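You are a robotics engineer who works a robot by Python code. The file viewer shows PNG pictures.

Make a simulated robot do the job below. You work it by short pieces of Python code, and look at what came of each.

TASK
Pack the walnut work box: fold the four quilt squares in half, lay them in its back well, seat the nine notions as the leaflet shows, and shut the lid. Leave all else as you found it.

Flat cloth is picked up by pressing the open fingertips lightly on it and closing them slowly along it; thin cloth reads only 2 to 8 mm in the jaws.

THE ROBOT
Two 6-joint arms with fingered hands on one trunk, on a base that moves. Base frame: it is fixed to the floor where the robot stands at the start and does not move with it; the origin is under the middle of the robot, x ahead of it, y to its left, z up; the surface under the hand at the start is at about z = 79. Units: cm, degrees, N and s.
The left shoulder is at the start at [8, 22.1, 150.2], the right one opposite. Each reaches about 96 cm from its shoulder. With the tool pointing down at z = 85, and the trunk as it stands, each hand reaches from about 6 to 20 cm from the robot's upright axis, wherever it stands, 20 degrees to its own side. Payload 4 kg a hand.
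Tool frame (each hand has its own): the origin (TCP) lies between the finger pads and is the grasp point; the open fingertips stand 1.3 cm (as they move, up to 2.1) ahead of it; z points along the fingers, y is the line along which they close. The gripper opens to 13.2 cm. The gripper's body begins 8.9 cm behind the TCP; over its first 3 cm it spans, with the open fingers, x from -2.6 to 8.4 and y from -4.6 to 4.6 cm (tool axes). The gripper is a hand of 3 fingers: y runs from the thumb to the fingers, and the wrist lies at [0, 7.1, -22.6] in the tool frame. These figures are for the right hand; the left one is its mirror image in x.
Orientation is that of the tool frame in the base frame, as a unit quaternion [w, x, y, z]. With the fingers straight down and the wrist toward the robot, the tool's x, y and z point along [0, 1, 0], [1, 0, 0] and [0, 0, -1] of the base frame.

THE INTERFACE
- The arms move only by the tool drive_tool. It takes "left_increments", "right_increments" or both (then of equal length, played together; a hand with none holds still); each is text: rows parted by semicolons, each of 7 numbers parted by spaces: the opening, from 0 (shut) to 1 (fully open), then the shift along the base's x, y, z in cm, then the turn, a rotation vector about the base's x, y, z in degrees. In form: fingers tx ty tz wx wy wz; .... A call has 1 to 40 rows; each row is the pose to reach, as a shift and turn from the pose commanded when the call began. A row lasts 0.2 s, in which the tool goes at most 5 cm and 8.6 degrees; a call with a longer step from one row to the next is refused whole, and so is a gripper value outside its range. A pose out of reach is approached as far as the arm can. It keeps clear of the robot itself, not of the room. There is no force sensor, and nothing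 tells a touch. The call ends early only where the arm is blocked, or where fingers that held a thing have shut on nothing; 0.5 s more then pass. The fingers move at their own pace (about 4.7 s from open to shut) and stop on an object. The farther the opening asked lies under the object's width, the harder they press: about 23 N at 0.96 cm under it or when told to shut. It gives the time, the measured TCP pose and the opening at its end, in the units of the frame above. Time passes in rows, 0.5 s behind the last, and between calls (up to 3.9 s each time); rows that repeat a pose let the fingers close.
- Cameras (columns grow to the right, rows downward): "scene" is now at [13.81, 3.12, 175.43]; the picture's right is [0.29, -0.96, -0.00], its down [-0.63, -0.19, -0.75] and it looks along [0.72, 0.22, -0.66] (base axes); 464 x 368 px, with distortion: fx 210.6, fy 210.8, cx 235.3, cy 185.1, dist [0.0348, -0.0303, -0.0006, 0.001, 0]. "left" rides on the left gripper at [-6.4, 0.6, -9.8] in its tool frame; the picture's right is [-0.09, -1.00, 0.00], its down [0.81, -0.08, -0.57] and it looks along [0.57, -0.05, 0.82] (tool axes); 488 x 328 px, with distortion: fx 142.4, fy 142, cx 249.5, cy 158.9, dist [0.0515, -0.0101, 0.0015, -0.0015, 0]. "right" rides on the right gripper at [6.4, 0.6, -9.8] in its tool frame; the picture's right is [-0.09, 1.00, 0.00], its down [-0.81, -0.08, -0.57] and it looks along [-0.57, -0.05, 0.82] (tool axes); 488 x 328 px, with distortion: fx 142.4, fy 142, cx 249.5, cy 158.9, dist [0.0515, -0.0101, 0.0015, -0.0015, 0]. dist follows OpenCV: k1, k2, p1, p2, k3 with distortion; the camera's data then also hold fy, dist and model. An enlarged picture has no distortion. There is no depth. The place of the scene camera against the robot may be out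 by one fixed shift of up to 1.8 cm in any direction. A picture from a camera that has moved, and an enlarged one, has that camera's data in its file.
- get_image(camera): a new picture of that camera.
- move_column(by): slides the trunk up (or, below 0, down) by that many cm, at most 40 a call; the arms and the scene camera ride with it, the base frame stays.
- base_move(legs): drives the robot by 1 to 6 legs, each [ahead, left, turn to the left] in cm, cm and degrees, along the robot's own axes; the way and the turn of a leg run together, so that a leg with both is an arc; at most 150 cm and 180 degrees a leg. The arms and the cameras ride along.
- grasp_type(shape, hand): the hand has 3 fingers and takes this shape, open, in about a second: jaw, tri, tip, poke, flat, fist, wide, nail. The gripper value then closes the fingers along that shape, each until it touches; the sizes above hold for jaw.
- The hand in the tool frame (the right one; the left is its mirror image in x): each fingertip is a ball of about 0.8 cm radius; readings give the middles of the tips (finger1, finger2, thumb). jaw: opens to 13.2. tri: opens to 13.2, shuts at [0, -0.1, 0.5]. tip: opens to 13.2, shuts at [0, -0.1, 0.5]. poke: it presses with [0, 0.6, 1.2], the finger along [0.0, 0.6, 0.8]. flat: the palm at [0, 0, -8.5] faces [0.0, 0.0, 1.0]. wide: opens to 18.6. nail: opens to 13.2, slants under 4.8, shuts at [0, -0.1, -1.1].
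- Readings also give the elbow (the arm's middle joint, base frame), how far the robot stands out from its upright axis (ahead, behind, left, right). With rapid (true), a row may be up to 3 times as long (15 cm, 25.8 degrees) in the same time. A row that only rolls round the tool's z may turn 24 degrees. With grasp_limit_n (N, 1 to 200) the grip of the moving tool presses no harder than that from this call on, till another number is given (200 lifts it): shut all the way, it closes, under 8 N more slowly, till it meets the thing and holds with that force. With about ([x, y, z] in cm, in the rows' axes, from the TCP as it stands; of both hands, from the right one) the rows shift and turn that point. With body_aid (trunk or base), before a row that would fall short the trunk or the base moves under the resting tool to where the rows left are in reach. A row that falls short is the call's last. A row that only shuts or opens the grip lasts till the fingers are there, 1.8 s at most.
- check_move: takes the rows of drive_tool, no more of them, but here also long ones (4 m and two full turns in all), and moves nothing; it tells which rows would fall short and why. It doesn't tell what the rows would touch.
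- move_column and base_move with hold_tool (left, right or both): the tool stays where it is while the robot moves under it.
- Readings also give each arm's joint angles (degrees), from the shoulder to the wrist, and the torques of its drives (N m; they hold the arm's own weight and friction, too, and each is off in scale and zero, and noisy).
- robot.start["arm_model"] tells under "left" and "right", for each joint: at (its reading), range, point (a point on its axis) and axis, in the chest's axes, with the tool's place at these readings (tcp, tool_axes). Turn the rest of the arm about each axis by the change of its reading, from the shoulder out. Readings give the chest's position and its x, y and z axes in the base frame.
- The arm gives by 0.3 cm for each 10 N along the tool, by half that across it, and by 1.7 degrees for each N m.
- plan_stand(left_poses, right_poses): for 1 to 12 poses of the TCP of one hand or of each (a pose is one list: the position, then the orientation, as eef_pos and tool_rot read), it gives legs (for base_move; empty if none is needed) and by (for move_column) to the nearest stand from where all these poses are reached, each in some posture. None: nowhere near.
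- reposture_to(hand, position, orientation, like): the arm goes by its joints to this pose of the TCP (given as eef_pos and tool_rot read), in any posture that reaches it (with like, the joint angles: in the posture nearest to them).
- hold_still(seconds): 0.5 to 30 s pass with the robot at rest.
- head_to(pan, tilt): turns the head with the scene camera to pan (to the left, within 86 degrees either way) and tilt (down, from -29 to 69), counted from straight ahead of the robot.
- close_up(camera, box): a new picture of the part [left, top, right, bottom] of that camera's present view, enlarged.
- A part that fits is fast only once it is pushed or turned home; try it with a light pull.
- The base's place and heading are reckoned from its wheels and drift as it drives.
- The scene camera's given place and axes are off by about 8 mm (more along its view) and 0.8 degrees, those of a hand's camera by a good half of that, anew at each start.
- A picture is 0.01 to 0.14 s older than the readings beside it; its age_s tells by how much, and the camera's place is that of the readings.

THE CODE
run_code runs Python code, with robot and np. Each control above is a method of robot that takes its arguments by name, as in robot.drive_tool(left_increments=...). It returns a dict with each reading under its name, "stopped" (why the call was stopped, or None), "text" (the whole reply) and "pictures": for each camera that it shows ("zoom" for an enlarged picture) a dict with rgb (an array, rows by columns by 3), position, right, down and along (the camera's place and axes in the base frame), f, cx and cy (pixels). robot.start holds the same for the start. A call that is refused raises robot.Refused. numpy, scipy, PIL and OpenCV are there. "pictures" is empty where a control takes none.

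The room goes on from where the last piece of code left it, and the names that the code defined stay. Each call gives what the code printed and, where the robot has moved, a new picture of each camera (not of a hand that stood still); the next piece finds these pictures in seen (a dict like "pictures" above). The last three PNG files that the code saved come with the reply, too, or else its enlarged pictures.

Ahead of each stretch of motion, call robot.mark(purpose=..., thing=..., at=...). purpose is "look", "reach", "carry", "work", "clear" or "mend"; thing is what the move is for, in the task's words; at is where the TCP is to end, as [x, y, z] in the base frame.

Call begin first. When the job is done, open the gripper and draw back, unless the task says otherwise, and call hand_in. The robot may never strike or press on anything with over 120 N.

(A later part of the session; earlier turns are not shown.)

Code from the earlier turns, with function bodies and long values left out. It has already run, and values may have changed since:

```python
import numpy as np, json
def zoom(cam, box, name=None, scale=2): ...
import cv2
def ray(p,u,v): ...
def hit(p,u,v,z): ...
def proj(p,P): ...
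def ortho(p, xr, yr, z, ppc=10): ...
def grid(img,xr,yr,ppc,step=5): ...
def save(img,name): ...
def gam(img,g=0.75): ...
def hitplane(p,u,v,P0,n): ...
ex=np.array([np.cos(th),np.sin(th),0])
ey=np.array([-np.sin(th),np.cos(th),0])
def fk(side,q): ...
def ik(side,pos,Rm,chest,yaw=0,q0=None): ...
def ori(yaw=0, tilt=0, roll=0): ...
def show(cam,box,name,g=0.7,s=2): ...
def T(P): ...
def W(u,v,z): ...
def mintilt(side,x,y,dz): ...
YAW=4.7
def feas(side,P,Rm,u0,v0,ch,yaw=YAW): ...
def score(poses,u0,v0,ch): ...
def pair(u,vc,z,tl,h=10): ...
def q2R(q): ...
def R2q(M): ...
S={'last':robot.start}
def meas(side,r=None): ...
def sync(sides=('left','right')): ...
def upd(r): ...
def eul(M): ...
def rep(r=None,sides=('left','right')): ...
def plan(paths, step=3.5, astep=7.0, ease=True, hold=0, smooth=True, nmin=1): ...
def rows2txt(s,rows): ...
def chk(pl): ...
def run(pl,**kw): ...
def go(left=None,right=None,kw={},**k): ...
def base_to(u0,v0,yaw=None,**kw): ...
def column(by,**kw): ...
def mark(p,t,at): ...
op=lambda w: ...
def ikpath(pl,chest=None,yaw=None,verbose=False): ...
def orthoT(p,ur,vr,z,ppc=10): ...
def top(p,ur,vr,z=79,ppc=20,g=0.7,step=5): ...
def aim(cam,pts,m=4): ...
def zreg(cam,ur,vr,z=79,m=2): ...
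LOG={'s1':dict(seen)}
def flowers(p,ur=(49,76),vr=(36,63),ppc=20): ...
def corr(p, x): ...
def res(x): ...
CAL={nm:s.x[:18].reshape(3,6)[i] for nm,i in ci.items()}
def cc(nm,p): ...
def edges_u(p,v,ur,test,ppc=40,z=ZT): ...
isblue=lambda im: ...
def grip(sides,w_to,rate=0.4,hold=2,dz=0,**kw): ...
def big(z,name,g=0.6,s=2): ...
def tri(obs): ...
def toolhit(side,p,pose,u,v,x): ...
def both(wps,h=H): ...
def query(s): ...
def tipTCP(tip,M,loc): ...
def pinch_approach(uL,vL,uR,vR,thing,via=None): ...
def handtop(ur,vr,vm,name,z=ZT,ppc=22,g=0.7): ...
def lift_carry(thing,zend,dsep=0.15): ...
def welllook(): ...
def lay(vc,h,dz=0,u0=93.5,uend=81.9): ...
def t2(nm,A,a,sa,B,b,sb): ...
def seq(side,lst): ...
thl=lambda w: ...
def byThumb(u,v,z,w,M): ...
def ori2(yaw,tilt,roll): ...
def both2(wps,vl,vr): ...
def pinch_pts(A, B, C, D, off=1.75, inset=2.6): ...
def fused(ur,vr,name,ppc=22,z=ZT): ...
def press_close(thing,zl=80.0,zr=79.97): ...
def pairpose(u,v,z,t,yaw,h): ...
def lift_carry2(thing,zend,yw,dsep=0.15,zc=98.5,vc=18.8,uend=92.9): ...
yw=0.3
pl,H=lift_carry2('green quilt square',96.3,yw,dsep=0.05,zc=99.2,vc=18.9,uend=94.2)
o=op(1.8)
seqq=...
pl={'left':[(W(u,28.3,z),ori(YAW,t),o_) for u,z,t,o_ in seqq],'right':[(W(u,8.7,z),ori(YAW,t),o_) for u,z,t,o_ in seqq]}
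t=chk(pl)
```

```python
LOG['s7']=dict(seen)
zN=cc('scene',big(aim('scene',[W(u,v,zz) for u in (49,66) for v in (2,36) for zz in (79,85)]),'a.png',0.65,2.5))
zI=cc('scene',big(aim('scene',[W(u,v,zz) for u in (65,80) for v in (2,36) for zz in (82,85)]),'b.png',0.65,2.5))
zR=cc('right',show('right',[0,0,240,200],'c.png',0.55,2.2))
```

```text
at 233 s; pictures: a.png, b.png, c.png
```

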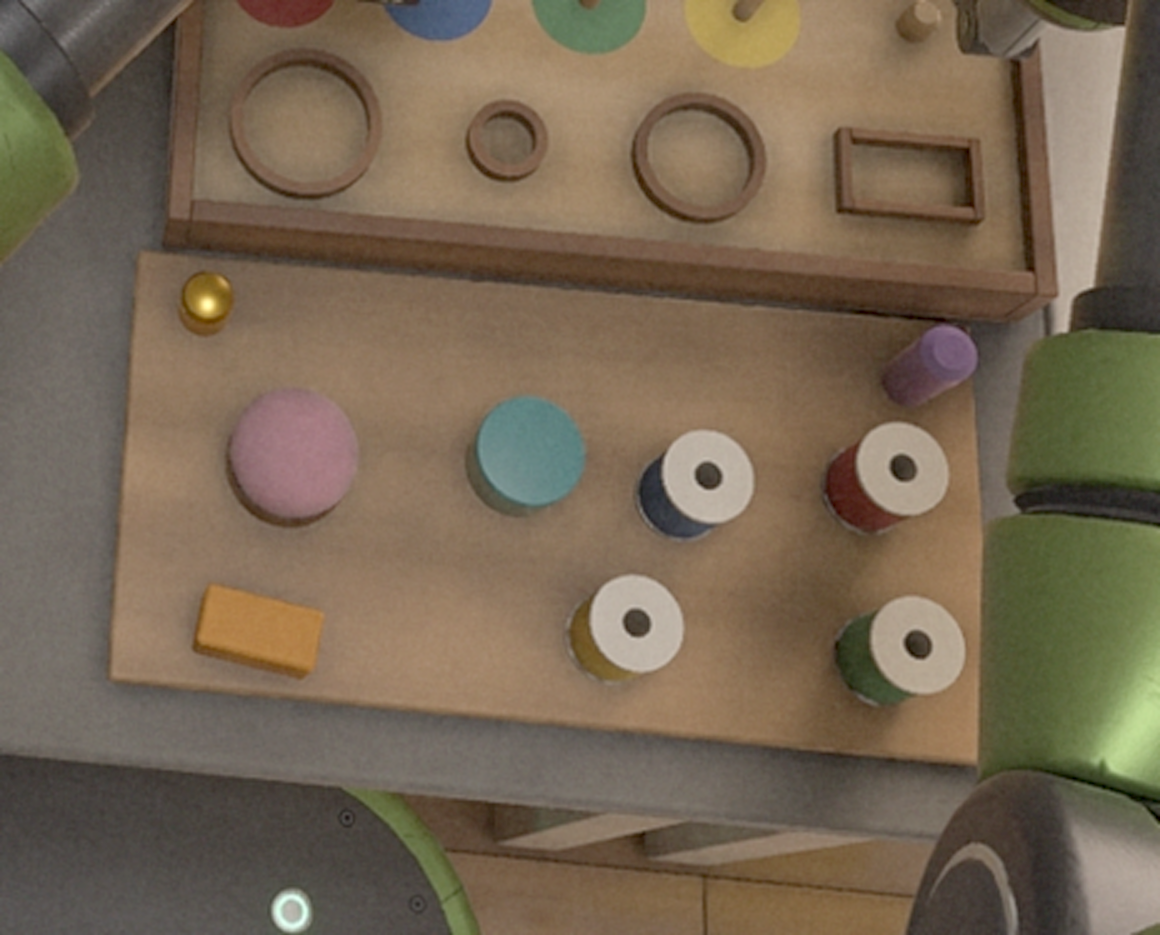

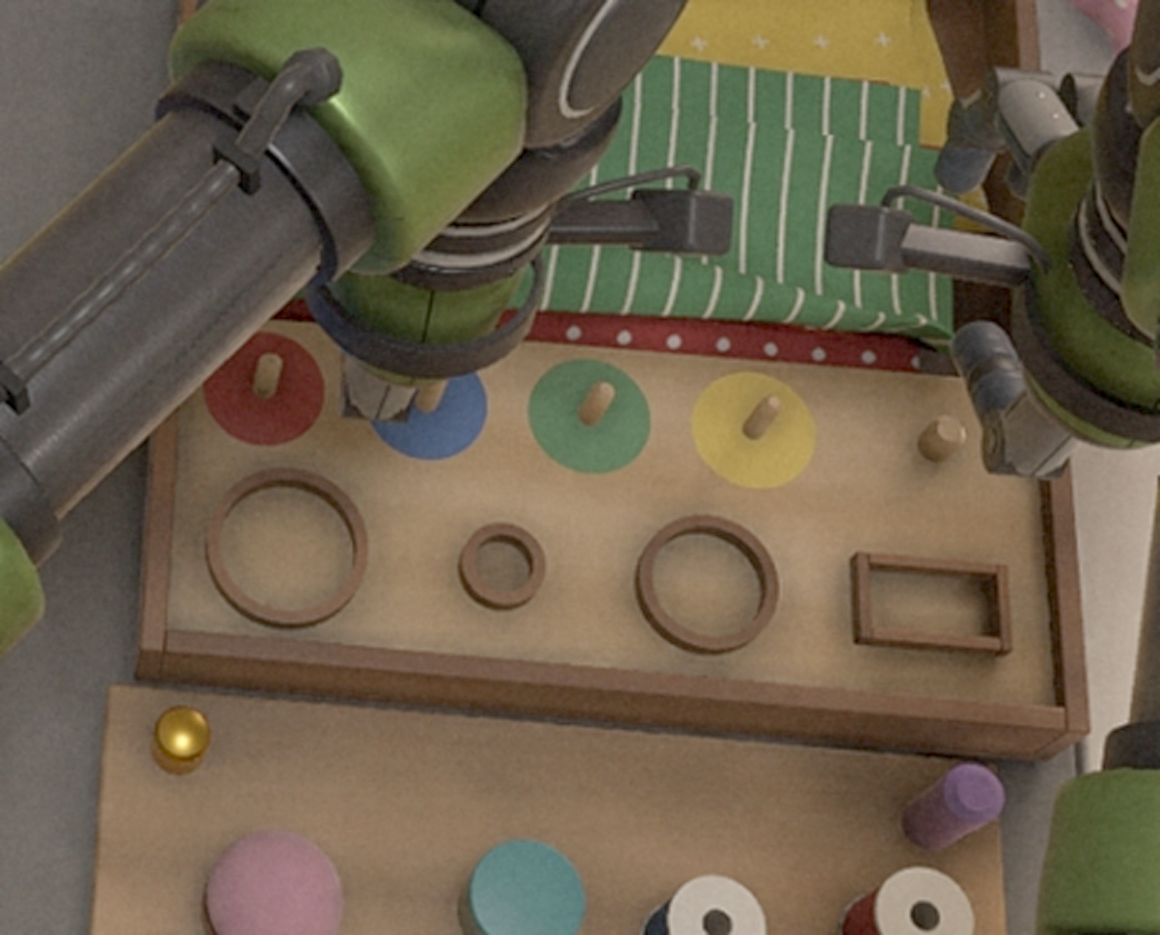

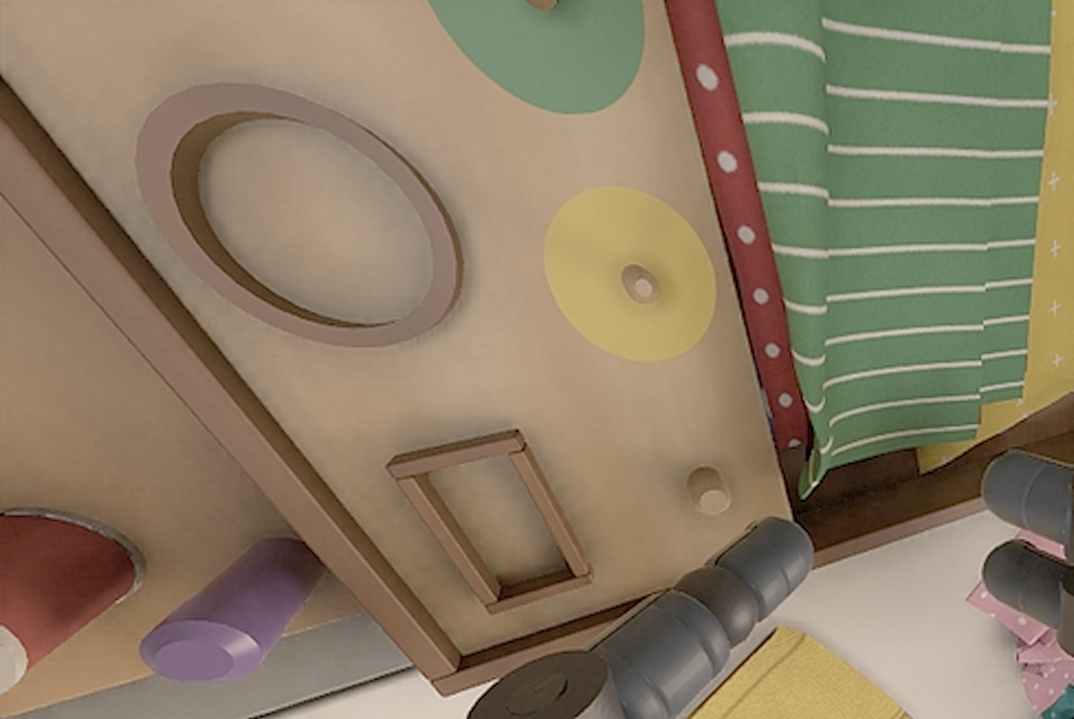

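```python
t2('purple top',zN,(949,351),2.5,zR,(194,650),2.2)
t2('rect TL top',zI,(857,552),2.5,zR,(519,430),2.2)
t2('rect BL top',zI,(857,643),2.5,zR,(387,465),2.2)
t2('rect TR top',zI,(1009,566),2.5,zR,(592,577),2.2)
t2('rect BR top',zI,(1012,652),2.5,zR,(488,609),2.2)
t2('yellow peg top',zI,(773,403),2.5,zR,(643,287),2.2)
t2('thimble peg top',zI,(950,433),2.5,zR,(712,501),2.2)
t2('box corner top',zI,(1089,732),2.5,zR,(444,696),2.2)
# earlier right-hand view of the board
p1r=cc('right',LOG['s1']['right'])
def crop(p,box,s,name,g=0.6):
    l,t_,r_,b=box; im=cv2.resize(p['rgb'][t_:b,l:r_],None,fx=s,fy=s,interpolation=cv2.INTER_CUBIC); save(gam(im,g),name)
crop(p1r,(130,115,270,265),6,'a.png')
save(top(zN,(48,68),(2,37),84.4,30,0.7,1),'b.png')
```

```text
purple top [63.25  7.52 84.59] 0.15
rect TL top [71.34 10.53 83.17] 0.14
rect BL top [68.22 10.47 83.06] 0.01
rect TR top [71.29  5.49 83.1 ] 0.18
rect BR top [68.31  5.57 83.22] 0.15
yellow peg top [75.51 13.73 85.49] 0.02
thimble peg top [75.57  7.41 83.93] 0.08
box corner top [65.88  3.14 83.22] 0.07
at 233 s; pictures: a.png, b.png
```

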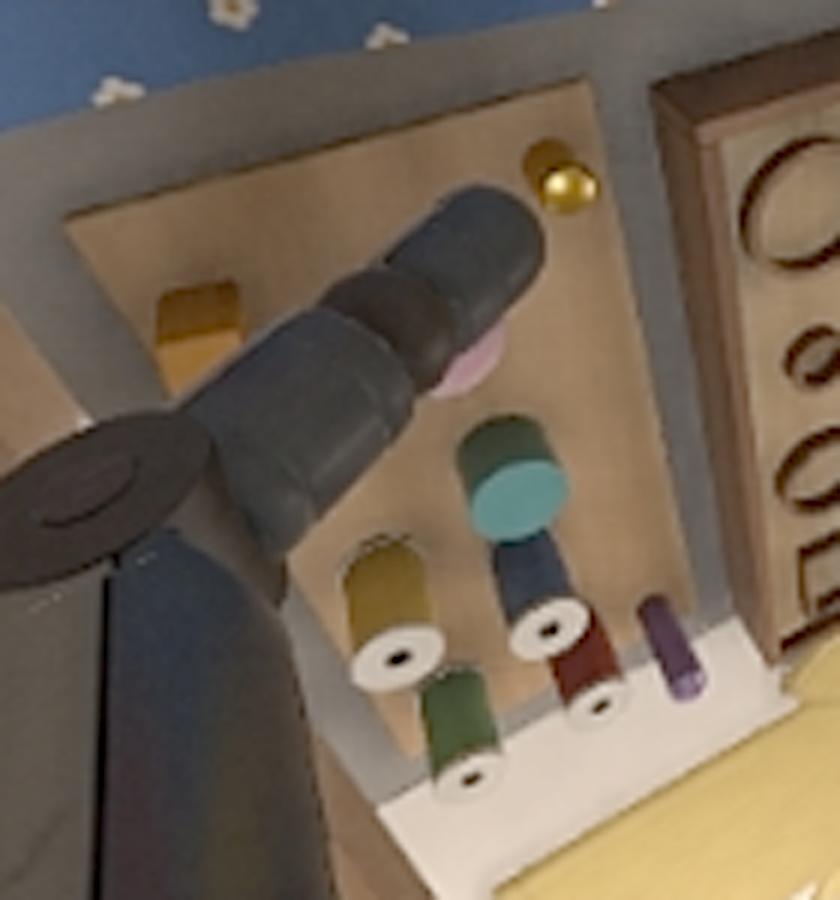

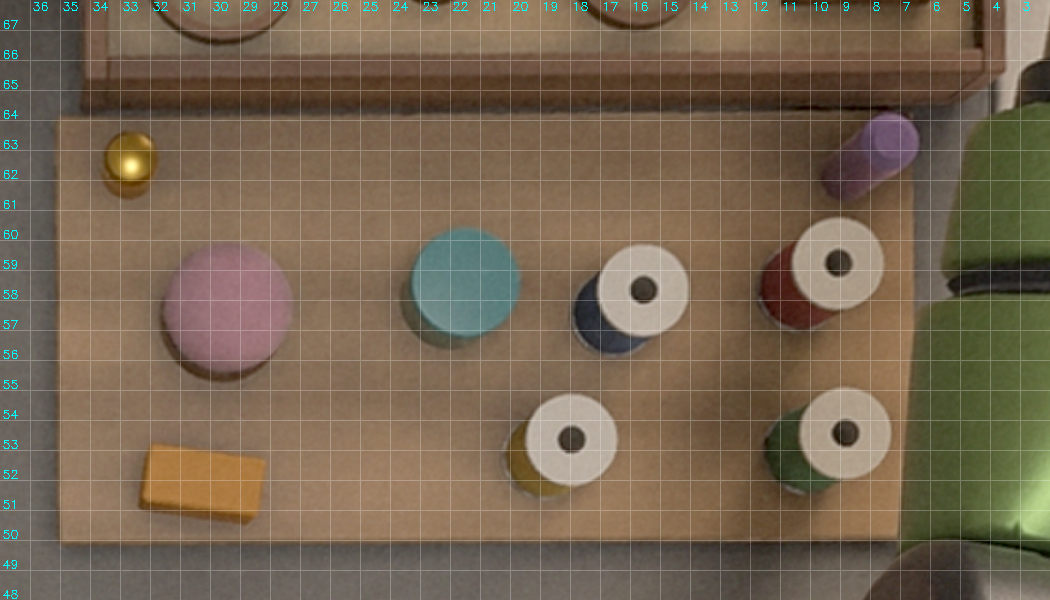

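```python
OBJ={}
for nm,a,b in (('yellow',(636,623),(398,657)),('blue',(708,476),(548,628)),('red',(903,467),(600,706)),('green',(918,645),(471,778)),('teal',(531,451),(519,499)),('purple',(949,351),(687,683)),('thimble',(208,295),(570,186))):
    X,e=tri([(zN,a[0]/2.5,a[1]/2.5),(p1r,(b[0]+.5)/6-.5+130,(b[1]+.5)/6-.5+115)]); OBJ[nm]=T(X); print(nm,T(X),round(e,2))
for nm,a,b in (('board corner FL',(111,680),(66,216)),('board corner BL',(140,252),(587,80)),('block top near-left',(196,636),(160,341)),('block top far-left',(210,587),(241,331))):
    X,e=tri([(zN,a[0]/2.5,a[1]/2.5),(p1r,(b[0]+.5)/6-.5+130,(b[1]+.5)/6-.5+115)]); print(nm,T(X),round(e,2))
save(top(zI,(65,80),(2,36),83.15,32,0.7,1),'a.png'); save(top(zI,(65,80),(2,36),82.4,32,0.7,1),'b.png')
```

```text
yellow [53.36 17.87 84.04] 0.01
blue [58.37 15.43 83.96] 0.02
red [59.3   8.92 84.05] 0.01
green [53.59  8.67 84.02] 0.0
teal [58.93 21.09 82.4 ] 0.02
purple [63.32  7.19 84.05] 0.08
thimble [63.56 32.42 81.29] 0.02
board corner FL [50.41 34.75 78.86] 0.01
board corner BL [65.36 34.89 79.27] 0.01
block top near-left [51.73 32.15 82.37] 0.01
block top far-left [53.44 31.73 82.36] 0.08
at 233 s; pictures: a.png, b.png
```

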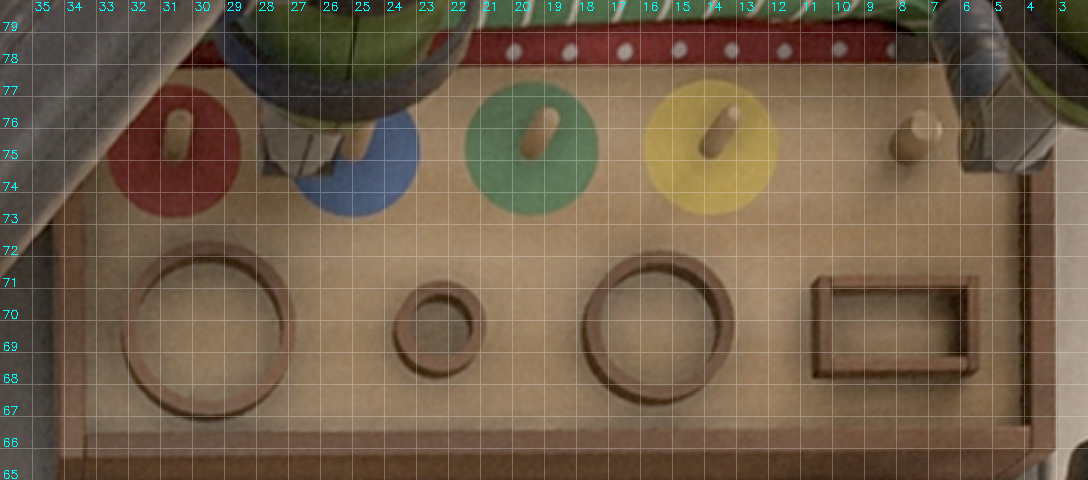

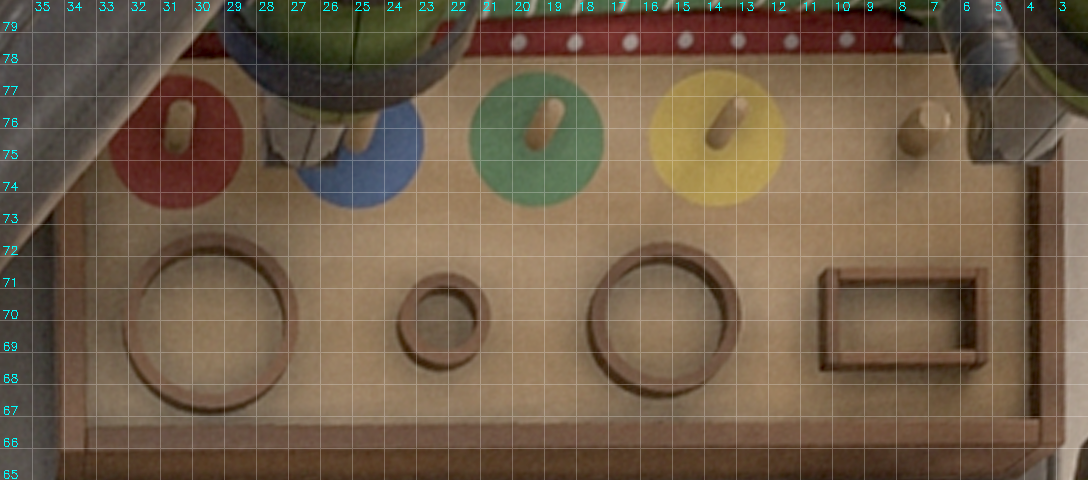

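```python
Y90=ori(YAW+90,0)
print(T(Y90[:,0]),T(Y90[:,1]),T(Y90[:,2]))
red=OBJ['red']
mark('reach','red spool',W(red[0],red[1]-0.13,83.0))
pl=plan({'left':[(W(75,42,93),ori(YAW,28),None),(W(66,58,94),ori(YAW,28),None),(W(63,62,94),ori(YAW,28),None)],
         'right':[(W(72,8.8,91),ori(YAW+25,18),op(4.3)),(W(62,8.8,90),ori(YAW+75,4),None),(W(red[0],red[1]-0.13,86.6),Y90,None)]},step=[4,4,2],astep=8)
_=ikpath(pl); t=chk(pl); print(len(pl['left']),t)
for P in (W(59.3,8.8,83),W(75.6,30.7,90),W(75.6,30.7,86),W(53.4,17.8,83),W(53.4,8.6,83),W(63.5,32.3,80.9),W(70,8,84)):
    q,e,pts=ik('right',P,Y90,S['last']['chest position'],4.5,q0=[-15,0,0,80,-50,-90,-60]); print(T(P),q,round(e,2))
```

```text
[-1.  0.  0.] [0. 1. 0.] [ 0.  0. -1.]
left maxerr 0.00 rows bad [] pitch -109.0 -101.6 elbow min 77.5 last [   8.39  -26.72    0.    120.9    -1.81 -106.29   -8.61]
right maxerr 0.00 rows bad [] pitch -111.8 -85.5 elbow min 94.9 last [ -2.87 -24.12   0.   105.66 -40.09 -85.48 -82.58]
14 every row is in reach
left fingertips at the last pose, as now bent (base frame): [[60.5, 66.0, 94.9], [60.3, 68.4, 94.9], [55.3, 66.8, 92.4]]
right fingertips at the last pose, as now bent (base frame): [[57.0, 16.3, 86.2], [59.4, 16.5, 86.2], [58.7, 10.7, 86.2]]
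[59.3  8.8 83. ] [ -3.03 -22.43   0.    98.26 -40.52 -81.16 -78.82] 0.0
[75.6 30.7 90. ] [ -31.51    9.79    0.     78.31  -35.19 -108.14  -63.98] 0.0
[75.6 30.7 86. ] [ -31.52   11.18    0.     69.67  -34.07 -102.18  -59.71] 0.0
[53.4 17.8 83. ] [-33.17 -26.62   0.   100.91 -32.85 -97.58 -54.67] 0.0
[53.4  8.6 83. ] [ -3.38 -30.76   0.   103.13 -40.87 -78.76 -76.28] 0.0
[63.5 32.3 80.9] [ -44.     -0.42    0.     74.99  -28.31 -103.14  -45.68] 0.0
[70.  8. 84.] [ -0.66  -7.23   0.    87.49 -40.37 -83.03 -83.51] 0.0
at 233 s; pictures: scene
```

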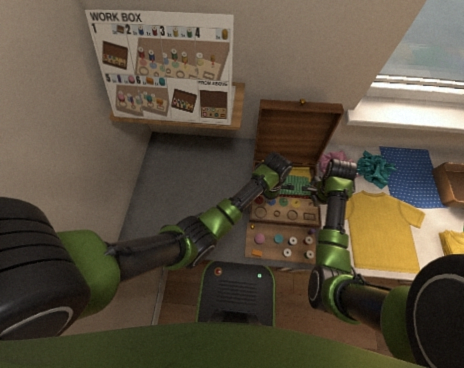

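```python
r=run(pl); rep()
zR=cc('right',show('right',[130,40,370,220],'a.png',0.6,2.2))
zN2=cc('scene',big(aim('scene',[W(u,v,zz) for u in (49,80) for v in (2,36) for zz in (79,85)]),'b.png',0.65,2.5))
```

```text
t 237.3 stopped None base [26.77, 39.49, 4.5] chest [27.01, 39.41, 153.6]
left uvz [62.98 61.98 94.09] yaw/tilt/roll [ 4.68 28.03  0.34] w 3.94 err [-0.02 -0.02  0.09] q [7.5, -27.1, 0.0, 121.5, -1.9, -106.3, -7.8] tau [0.73, -2.05, 1.36, 6.3, 0.31, 0.03, 0.15] tips [[-1.25, 2.83, 0.52], [1.14, 2.85, 0.44], [0.0, -2.91, 0.43]]
right uvz [59.38  8.77 86.71] yaw/tilt/roll [94.47  0.36  0.33] w 4.35 err [ 0.08 -0.01  0.11] q [-1.9, -24.3, 0.0, 106.3, -39.8, -85.4, -83.3] tau [-0.77, 1.25, -0.68, 7.18, -0.49, -0.03, 0.19] tips [[1.16, 3.01, 0.5], [-1.26, 2.89, 0.52], [-0.01, -3.06, 0.38]]
at 237 s; pictures: scene, right, left, a.png, b.png
```

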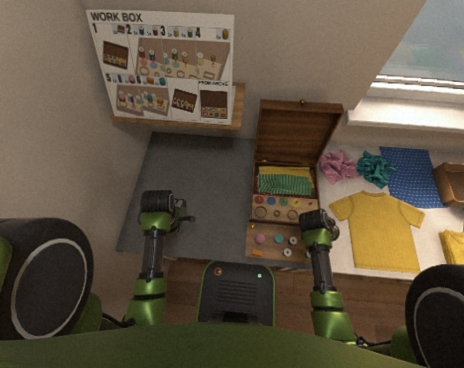

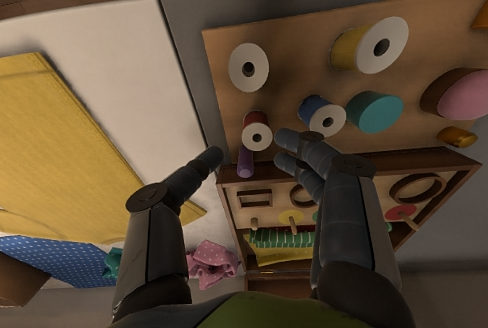

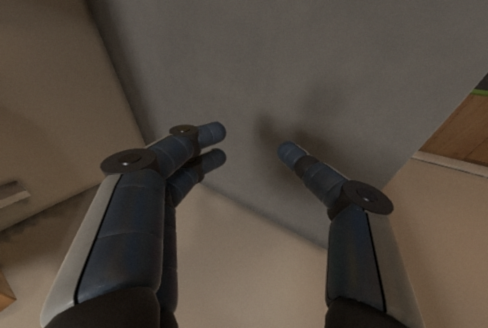

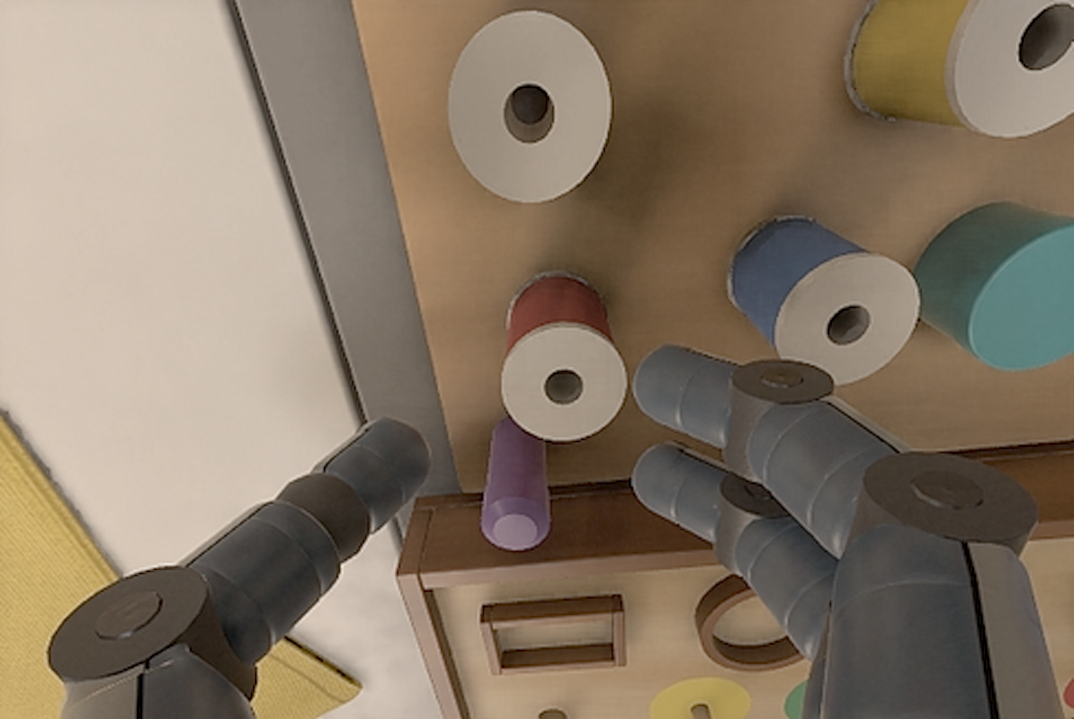

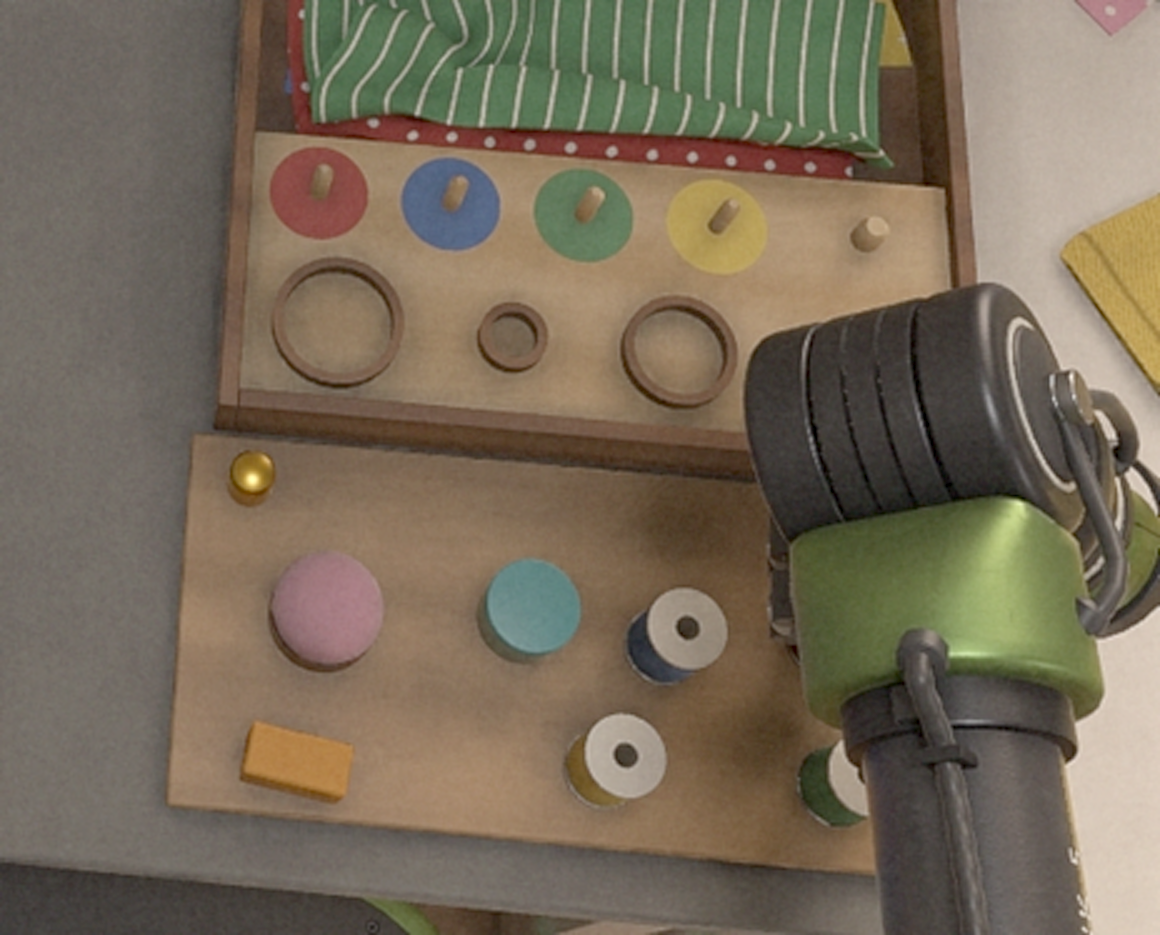

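```python
rep()
pR=robot.get_image(camera='right')['pictures']['right']
crop(pR,[0,0,488,328],2.5,'a.png',0.7)
zS=aim('scene',[W(48,0,79),W(48,36,79),W(80,0,86),W(80,36,86)])
big(zS,'b.png',0.7,2.5)
zR=zoom('right',[130,40,370,220]); big(zR,'c.png',0.7,2.2)
print(zR['rgb'].shape, zS['rgb'].shape)
```

```text
t 237.3 stopped None base [26.77, 39.49, 4.5] chest [27.01, 39.41, 153.6]
left uvz [62.98 61.98 94.09] yaw/tilt/roll [ 4.68 28.03  0.34] w 3.94 err [-0.02 -0.02  0.09] q [7.5, -27.1, 0.0, 121.5, -1.9, -106.3, -7.8] tau [0.73, -2.05, 1.36, 6.3, 0.31, 0.03, 0.15] tips [[-1.25, 2.83, 0.52], [1.14, 2.85, 0.44], [0.0, -2.91, 0.43]]
right uvz [59.38  8.77 86.71] yaw/tilt/roll [94.47  0.36  0.33] w 4.35 err [ 0.08 -0.01  0.11] q [-1.9, -24.3, 0.0, 106.3, -39.8, -85.4, -83.3] tau [-0.77, 1.25, -0.68, 7.18, -0.49, -0.03, 0.19] tips [[1.16, 3.01, 0.5], [-1.26, 2.89, 0.52], [-0.01, -3.06, 0.38]]
(327, 488, 3) (374, 464, 3)
at 237 s; pictures: a.png, b.png, c.png
```

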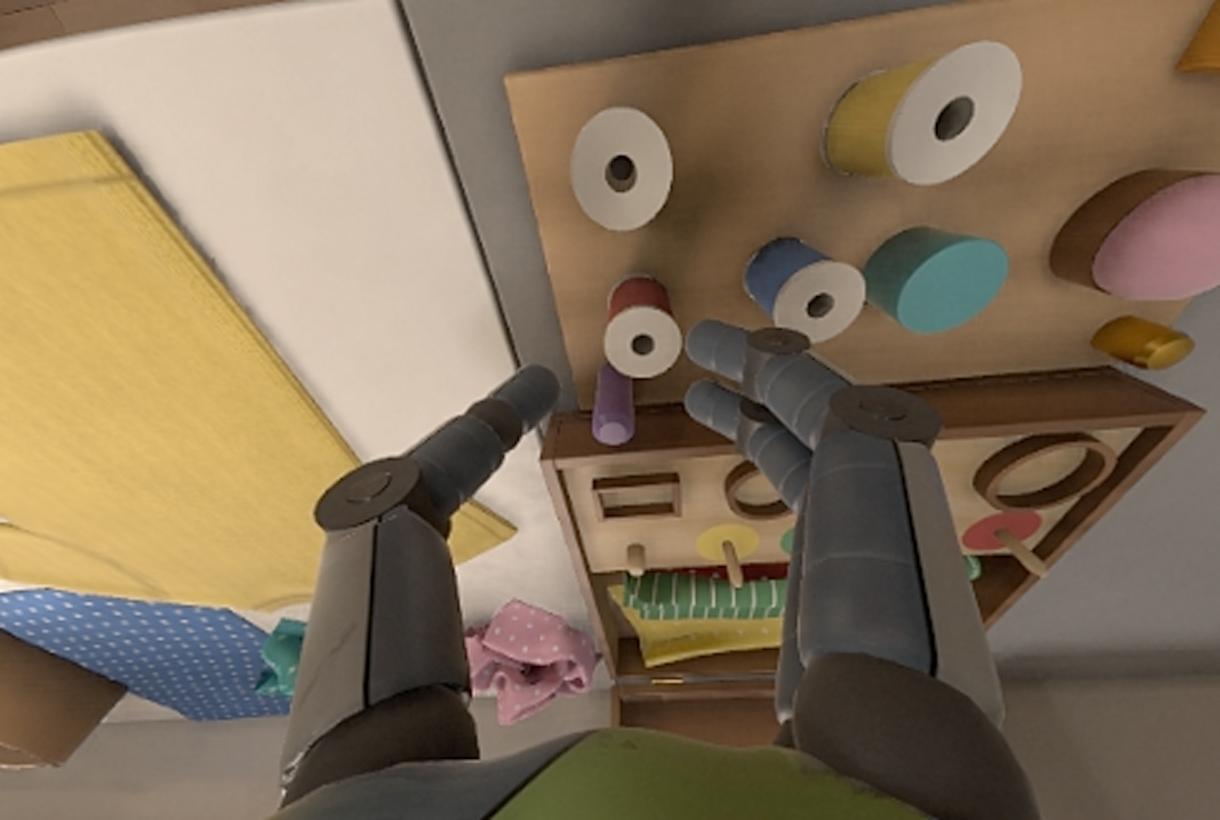

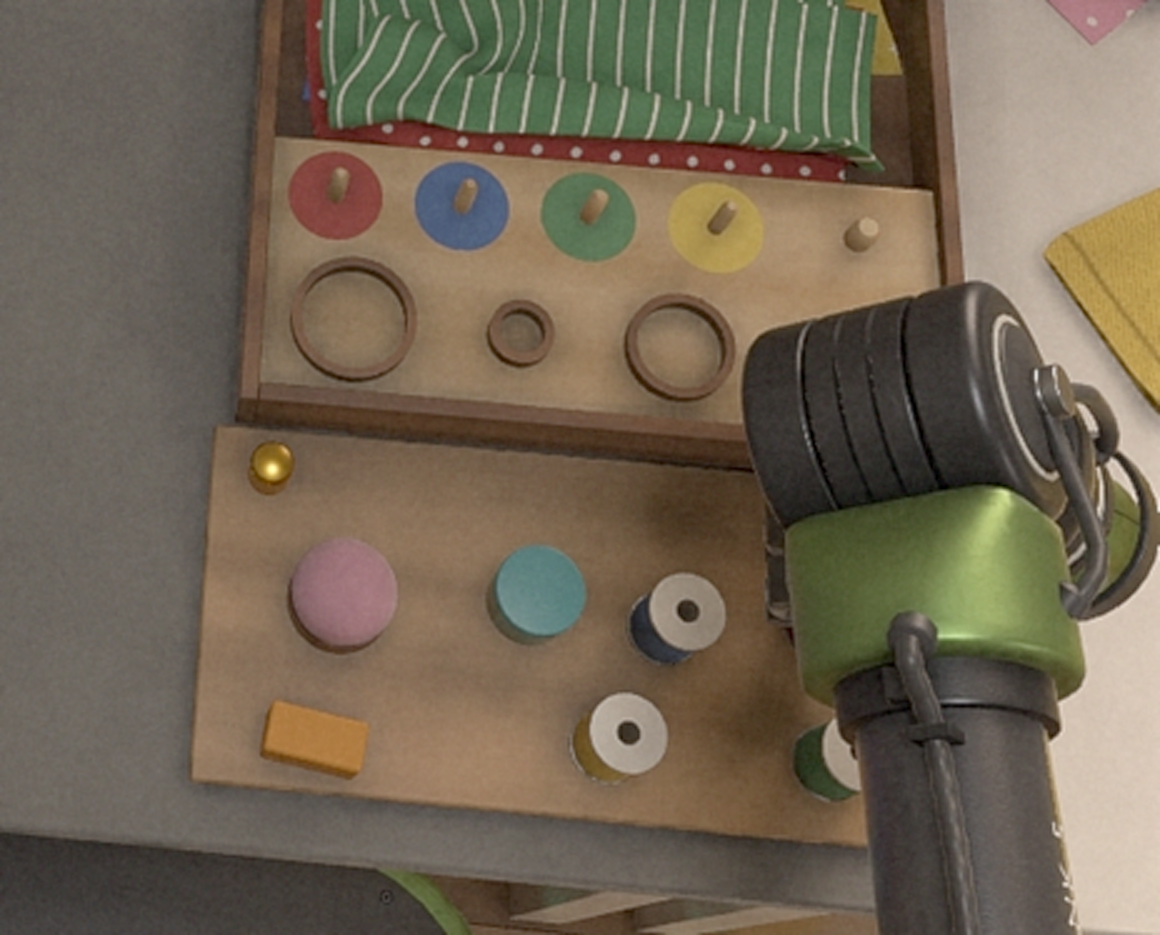

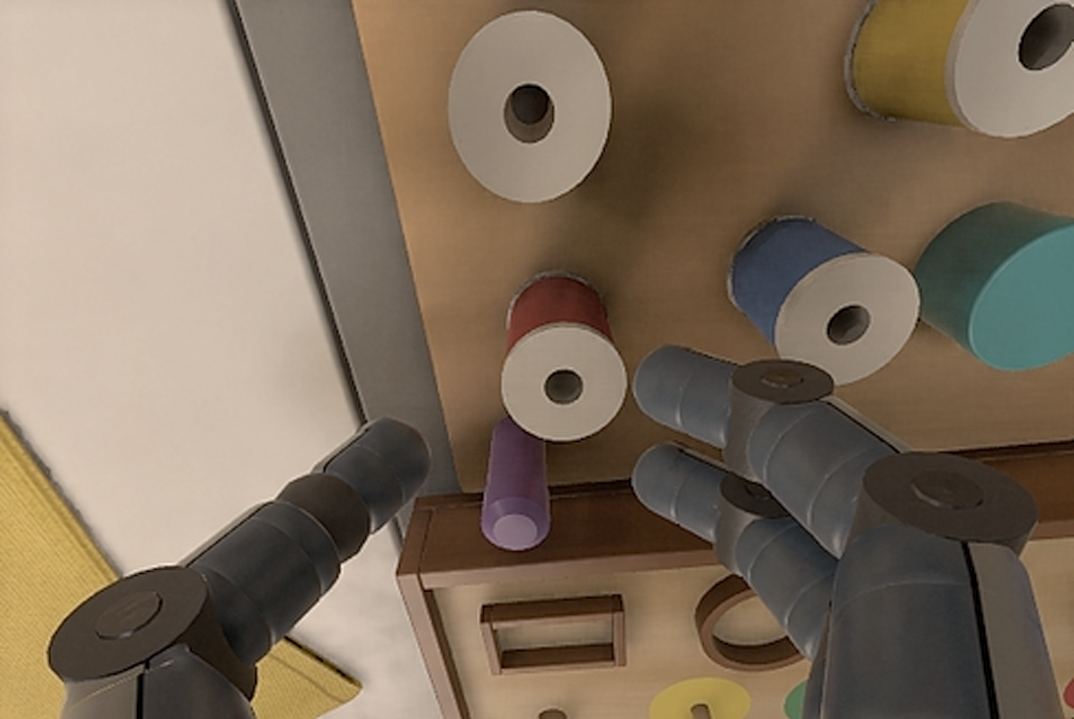

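```python
cR=cc('right',zR)
print(T(hit(cR,564/2.2,386/2.2,84.05)), T(hit(cR,529/2.2,113/2.2,84.02)), T(hit(cR,848/2.2,325/2.2,83.96)))
g=OBJ['red']
P=W(g[0]-0.05,g[1]-0.13,82.95)
mark('reach','red spool',P)
go(right=[(P,Y90,None)],step=1.5)
rep(sides=('right',))
grip(['right'],1.4,rate=0.5,hold=3)
rep(sides=('right',))
zG=zoom('right',[170,60,330,200]); big(zG,'a.png',0.7,2.2)
```

```text
[59.52  9.69 84.05] [53.84  9.43 84.02] [58.68 16.27 83.96]
t 238.6 stopped None base [26.77, 39.49, 4.5] chest [27.01, 39.4, 153.6]
right uvz [59.3   8.75 83.07] yaw/tilt/roll [94.47  0.36  0.33] w 4.35 err [ 0.05 -0.03  0.12] q [-1.9, -22.7, 0.0, 98.9, -40.3, -80.9, -79.6] tau [-0.89, 1.41, -0.39, 6.08, -0.51, 0.09, 0.25] tips [[1.16, 3.01, 0.5], [-1.26, 2.89, 0.52], [-0.01, -3.06, 0.38]]
t 241.8 stopped None base [26.77, 39.49, 4.5] chest [27.01, 39.4, 153.6]
right uvz [59.31  8.75 83.07] yaw/tilt/roll [94.47  0.35  0.22] w 2.46 err [ 0.06 -0.03  0.12] q [-1.9, -22.7, 0.0, 98.9, -40.3, -80.9, -79.6] tau [-0.73, 1.78, -0.56, 7.03, -0.31, 0.01, 0.06] tips [[1.2, 1.87, 0.52], [-1.26, 1.86, 0.39], [-0.04, -1.85, 0.24]]
at 242 s; pictures: scene, right, a.png
```

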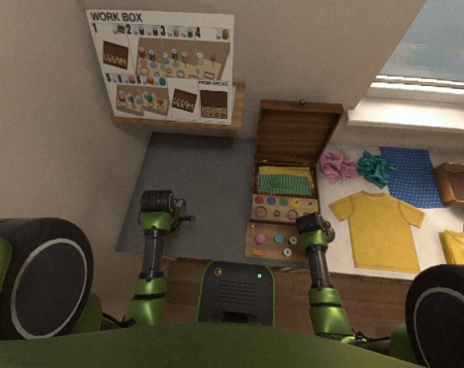

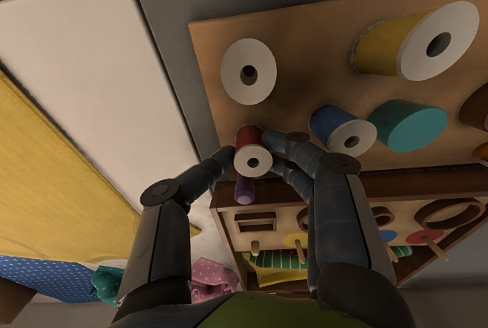

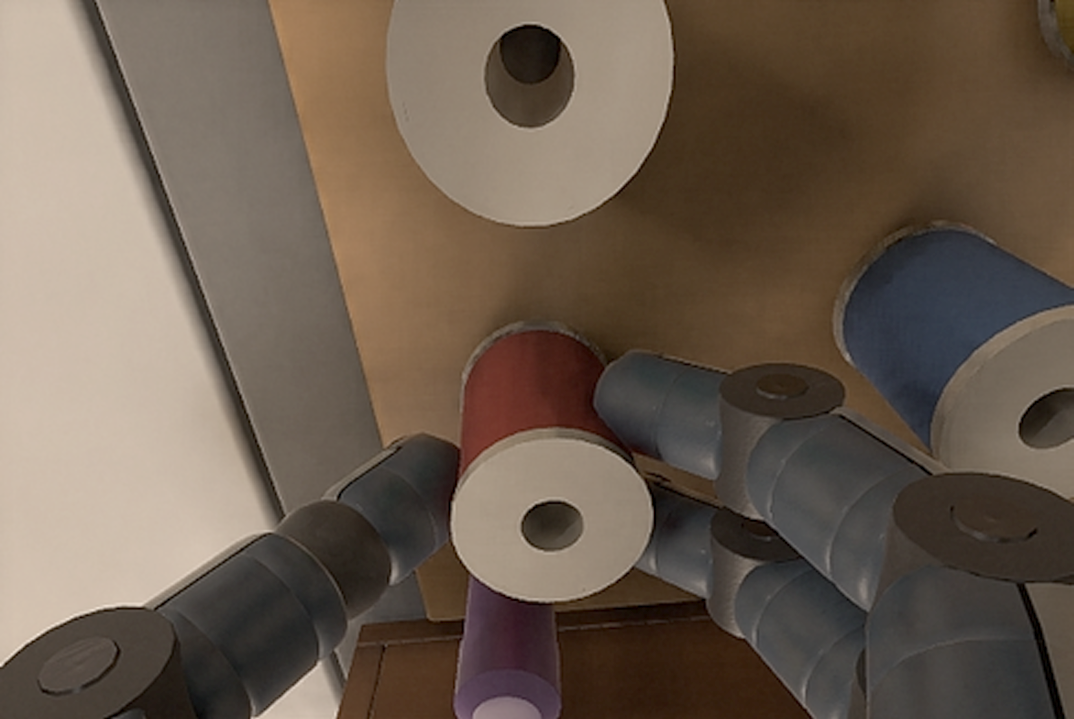

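```python
def inTool(P,side='right',r=None):
    p,M=meas(side,r); return M.T@(np.array(P)-p)
for nm,c in (('cal',cc('right',zG)),('raw',zG)):
    H=hit(c,552/2.2,526/2.2,84.05); print(nm,'held top',T(H),'tool',inTool(H))
    print('  green',T(hit(c,530/2.2,76/2.2,84.02)))
    print('  cam in tool',inTool(c['position']))
for nm,c in (('cal',cc('right',zR)),('raw',zR)):
    print(nm,'red before',T(hit(c,564/2.2,386/2.2,84.05)),'green',T(hit(c,529/2.2,113/2.2,84.02)))
t2('green cal',cc('right',zR),(529,113),2.2,cc('right',zG),(530,76),2.2)
# overlay of fingertip balls
def tipsW(side='right',r=None):
    r=r or S['last']; p,M=meas(side,r); return [p+M@np.array(t) for t in r[side+'_fingertips']]
def overlay(z,c,circs,name,s=2.2,g=0.7):
    im=gam(cv2.resize(z['rgb'],None,fx=s,fy=s,interpolation=cv2.INTER_CUBIC),g).copy()
    for pts,col in circs:
        q=(proj(c,pts)+0.5)*s-0.5
        cv2.polylines(im,[np.round(q*16).astype(np.int32)],True,col,1,cv2.LINE_AA,4)
    save(im,name); return im
def circ(C,r,n=(0,0,1),N=60):
    n=np.array(n,float); n/=np.linalg.norm(n); a=np.cross(n,[1,0.01,0]); a/=np.linalg.norm(a); b=np.cross(n,a)
    t=np.linspace(0,2*np.pi,N,endpoint=False); return np.array(C)+r*(np.outer(np.cos(t),a)+np.outer(np.sin(t),b))
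cG=cc('right',zG)
cs=[(circ(t,0.8,t-np.array(cG['position'])),(0,255,0)) for t in tipsW()]
overlay(zG,cG,cs,'a.png')
cs=[(circ(t,0.8,t-np.array(zG['position'])),(255,255,0)) for t in tipsW()]
overlay(zG,zG,cs,'b.png');
```

```text
cal held top [59.8   9.17 84.05] tool [-0.49  0.43 -0.98]
  green [53.84  9.44 84.02]
  cam in tool [  6.27   0.82 -10.06]
raw held top [59.45  8.98 84.05] tool [-0.14  0.24 -0.98]
  green [53.65  9.23 84.02]
  cam in tool [ 6.42  0.58 -9.82]
cal red before [59.52  9.69 84.05] green [53.84  9.43 84.02]
raw red before [59.22  9.5  84.05] green [53.66  9.22 84.02]
green cal [53.84  9.43 84.03] 0.01
at 242 s; pictures: a.png, b.png
```

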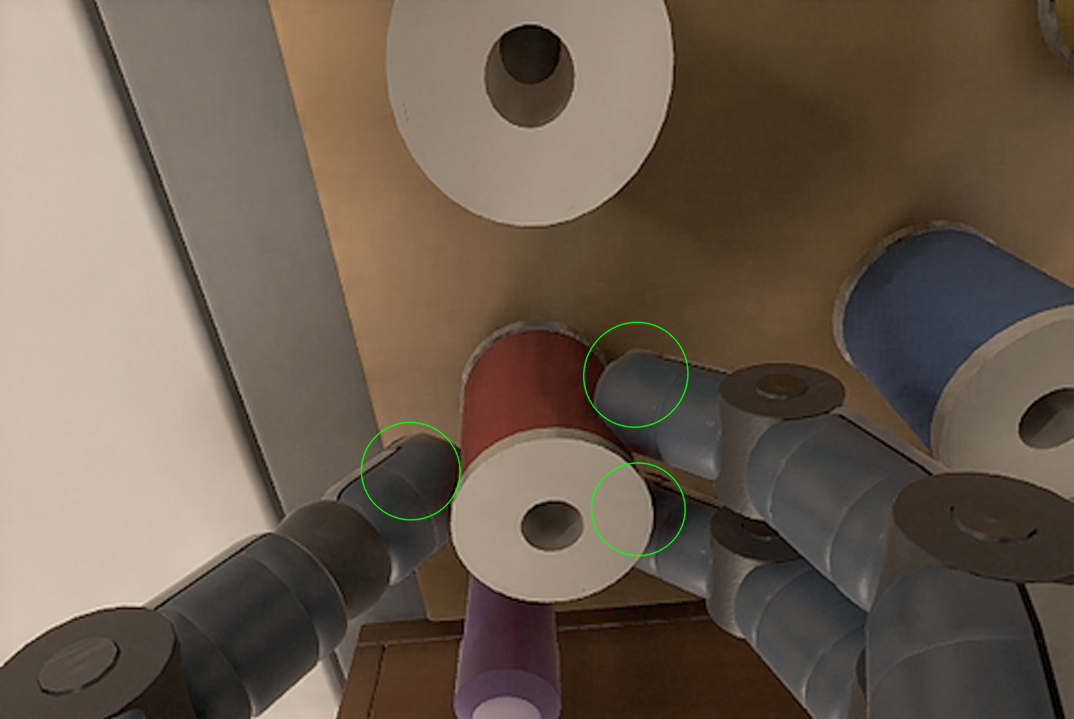

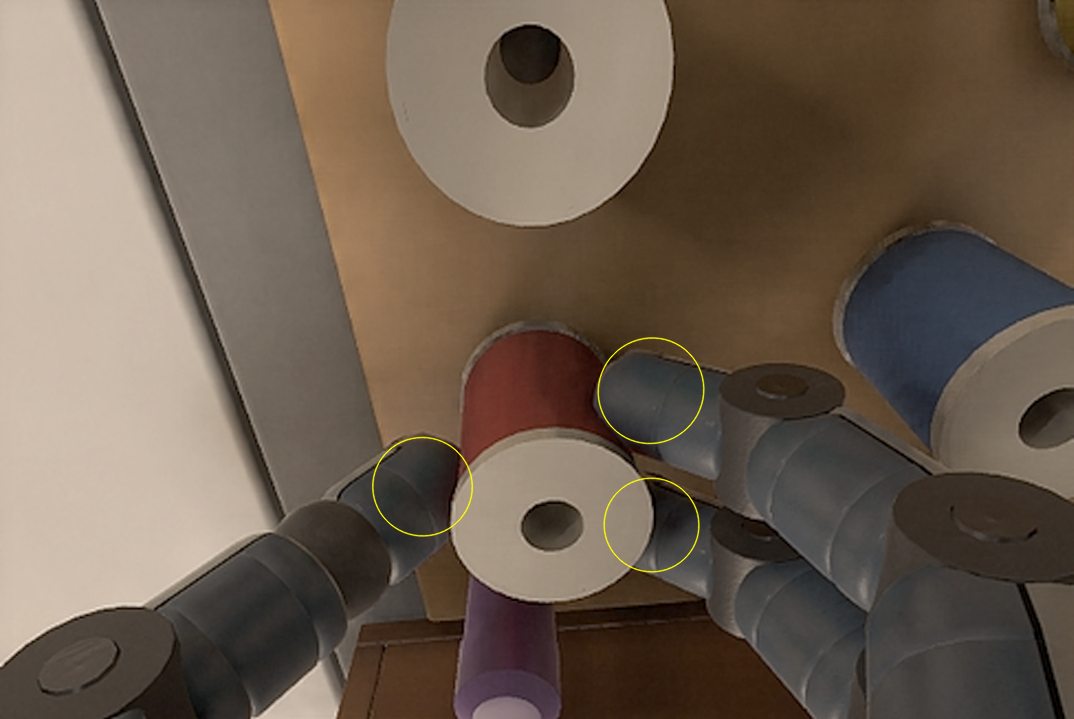

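```python
from scipy.optimize import least_squares
from scipy.ndimage import map_coordinates, gaussian_filter
def circT(C,r,t): return np.array(C)+r*(np.outer(np.cos(t),ex)+np.outer(np.sin(t),ey))
def edgepts(c,C,r,arcs,k=5,N=72,sig=0.8):
    img=gaussian_filter(c['rgb'].astype(float),(sig,sig,0))
    t=np.concatenate([np.radians(np.linspace(a,b,max(4,int(N*abs(b-a)/360)))) for a,b in arcs])
    q=proj(c,circT(C,r,t)); q2=proj(c,circT(C,r,t+1e-3)); tg=q2-q; tg/=np.linalg.norm(tg,axis=1)[:,None]; n=np.c_[tg[:,1],-tg[:,0]]
    s=np.arange(-k,k+0.01,0.25); out=[]
    h,w=img.shape[:2]
    for qi,ni,ti in zip(q,n,t):
        pp=qi+s[:,None]*ni
        if pp[:,0].min()<1 or pp[:,1].min()<1 or pp[:,0].max()>w-2 or pp[:,1].max()>h-2: continue
        pr=np.stack([map_coordinates(img[...,ch],[pp[:,1],pp[:,0]],order=1) for ch in range(3)],1)
        gr=np.linalg.norm(np.gradient(gaussian_filter(pr,(2,0)),axis=0),axis=1)
        j=np.argmax(gr[2:-2])+2; out.append(pp[j])
    return np.array(out)
def fitcirc(c,C,r,arcs=((0,355),),free='xyr',k=(6,3,2),verbose=True,nm=''):
    C=np.array(C,float)
    for kk in k:
        E=edgepts(c,C,r,arcs,kk); D=np.array([ray(c,*e) for e in E]); o=np.array(c['position'])
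        def unp(x):
            C2=C.copy(); r2=r; i=0
            if 'x' in free: C2[:2]=C[:2]+x[:2]; i=2
            if 'z' in free: C2[2]=C[2]+x[i]; i+=1
            if 'r' in free: r2=r+x[i]
            return C2,r2
        def f(x):
            C2,r2=unp(x); H=o+D*((C2[2]-o[2])/D[:,2])[:,None]; return np.linalg.norm(H[:,:2]-C2[:2],axis=1)-r2
        s=least_squares(f,np.zeros(len(free)),loss='cauchy',f_scale=0.02); C,r=unp(s.x)
    if verbose: print(nm,'uvz',np.round(T(C),3),'r',round(r,3),'med res',round(np.median(abs(s.fun)),3),'n',len(E))
    return C,r
np.set_printoptions(precision=3,suppress=True)
CAL['r2']=np.array([0,0,0,-0.11,-0.19,0.11])
cG=cc('r2',zG); cR=cc('r2',zR)
Xg=t2('green',cR,(529,113),2.2,cG,(530,76),2.2)
zt=Xg[2]
Cg,rg=fitcirc(cR,Xg,1.5,nm='green flange (high)')
Cg2,rg2=fitcirc(cG,Xg,1.5,nm='green flange (low)')
Ct,rt=fitcirc(cG,hit(cG,552/2.2,526/2.2,zt),1.5,nm='red top')
Ch,rh=fitcirc(cG,Ct,0.45,nm='red hole')
Cb,rb=fitcirc(cG,Ct-[0,0,4.6],rt,arcs=((120,240),),free='xy',nm='red bottom')
print('tool',inTool(Ct),inTool(Cb))
overlay(zG,cG,[(circ(Ct,rt),(0,255,0)),(circ(Ch,rh),(0,255,0)),(circ(Cb,rb),(0,255,255)),(circ(Ct-[0,0,4.6],rt),(255,255,0))],'a.png')
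zP=zoom('right',[340,195,470,280]); big(zP,'b.png',0.7,2.2); sG=dict(S['last'])
```

```text
green [53.689  9.199 83.792] 0.01
green flange (high) uvz [53.691  9.18  83.792] r 1.516 med res 0.0 n 71
green flange (low) uvz [53.696  9.189 83.792] r 1.526 med res 0.0 n 45
red top uvz [59.642  8.905 83.792] r 1.547 med res 0.014 n 71
red hole uvz [59.654  8.923 83.792] r 0.48 med res 0.008 n 71
red bottom uvz [59.832  8.688 79.192] r 1.547 med res 0.011 n 24
tool [-0.332  0.161 -0.722] [-0.54  -0.084  3.876]
at 242 s; pictures: a.png, b.png
```

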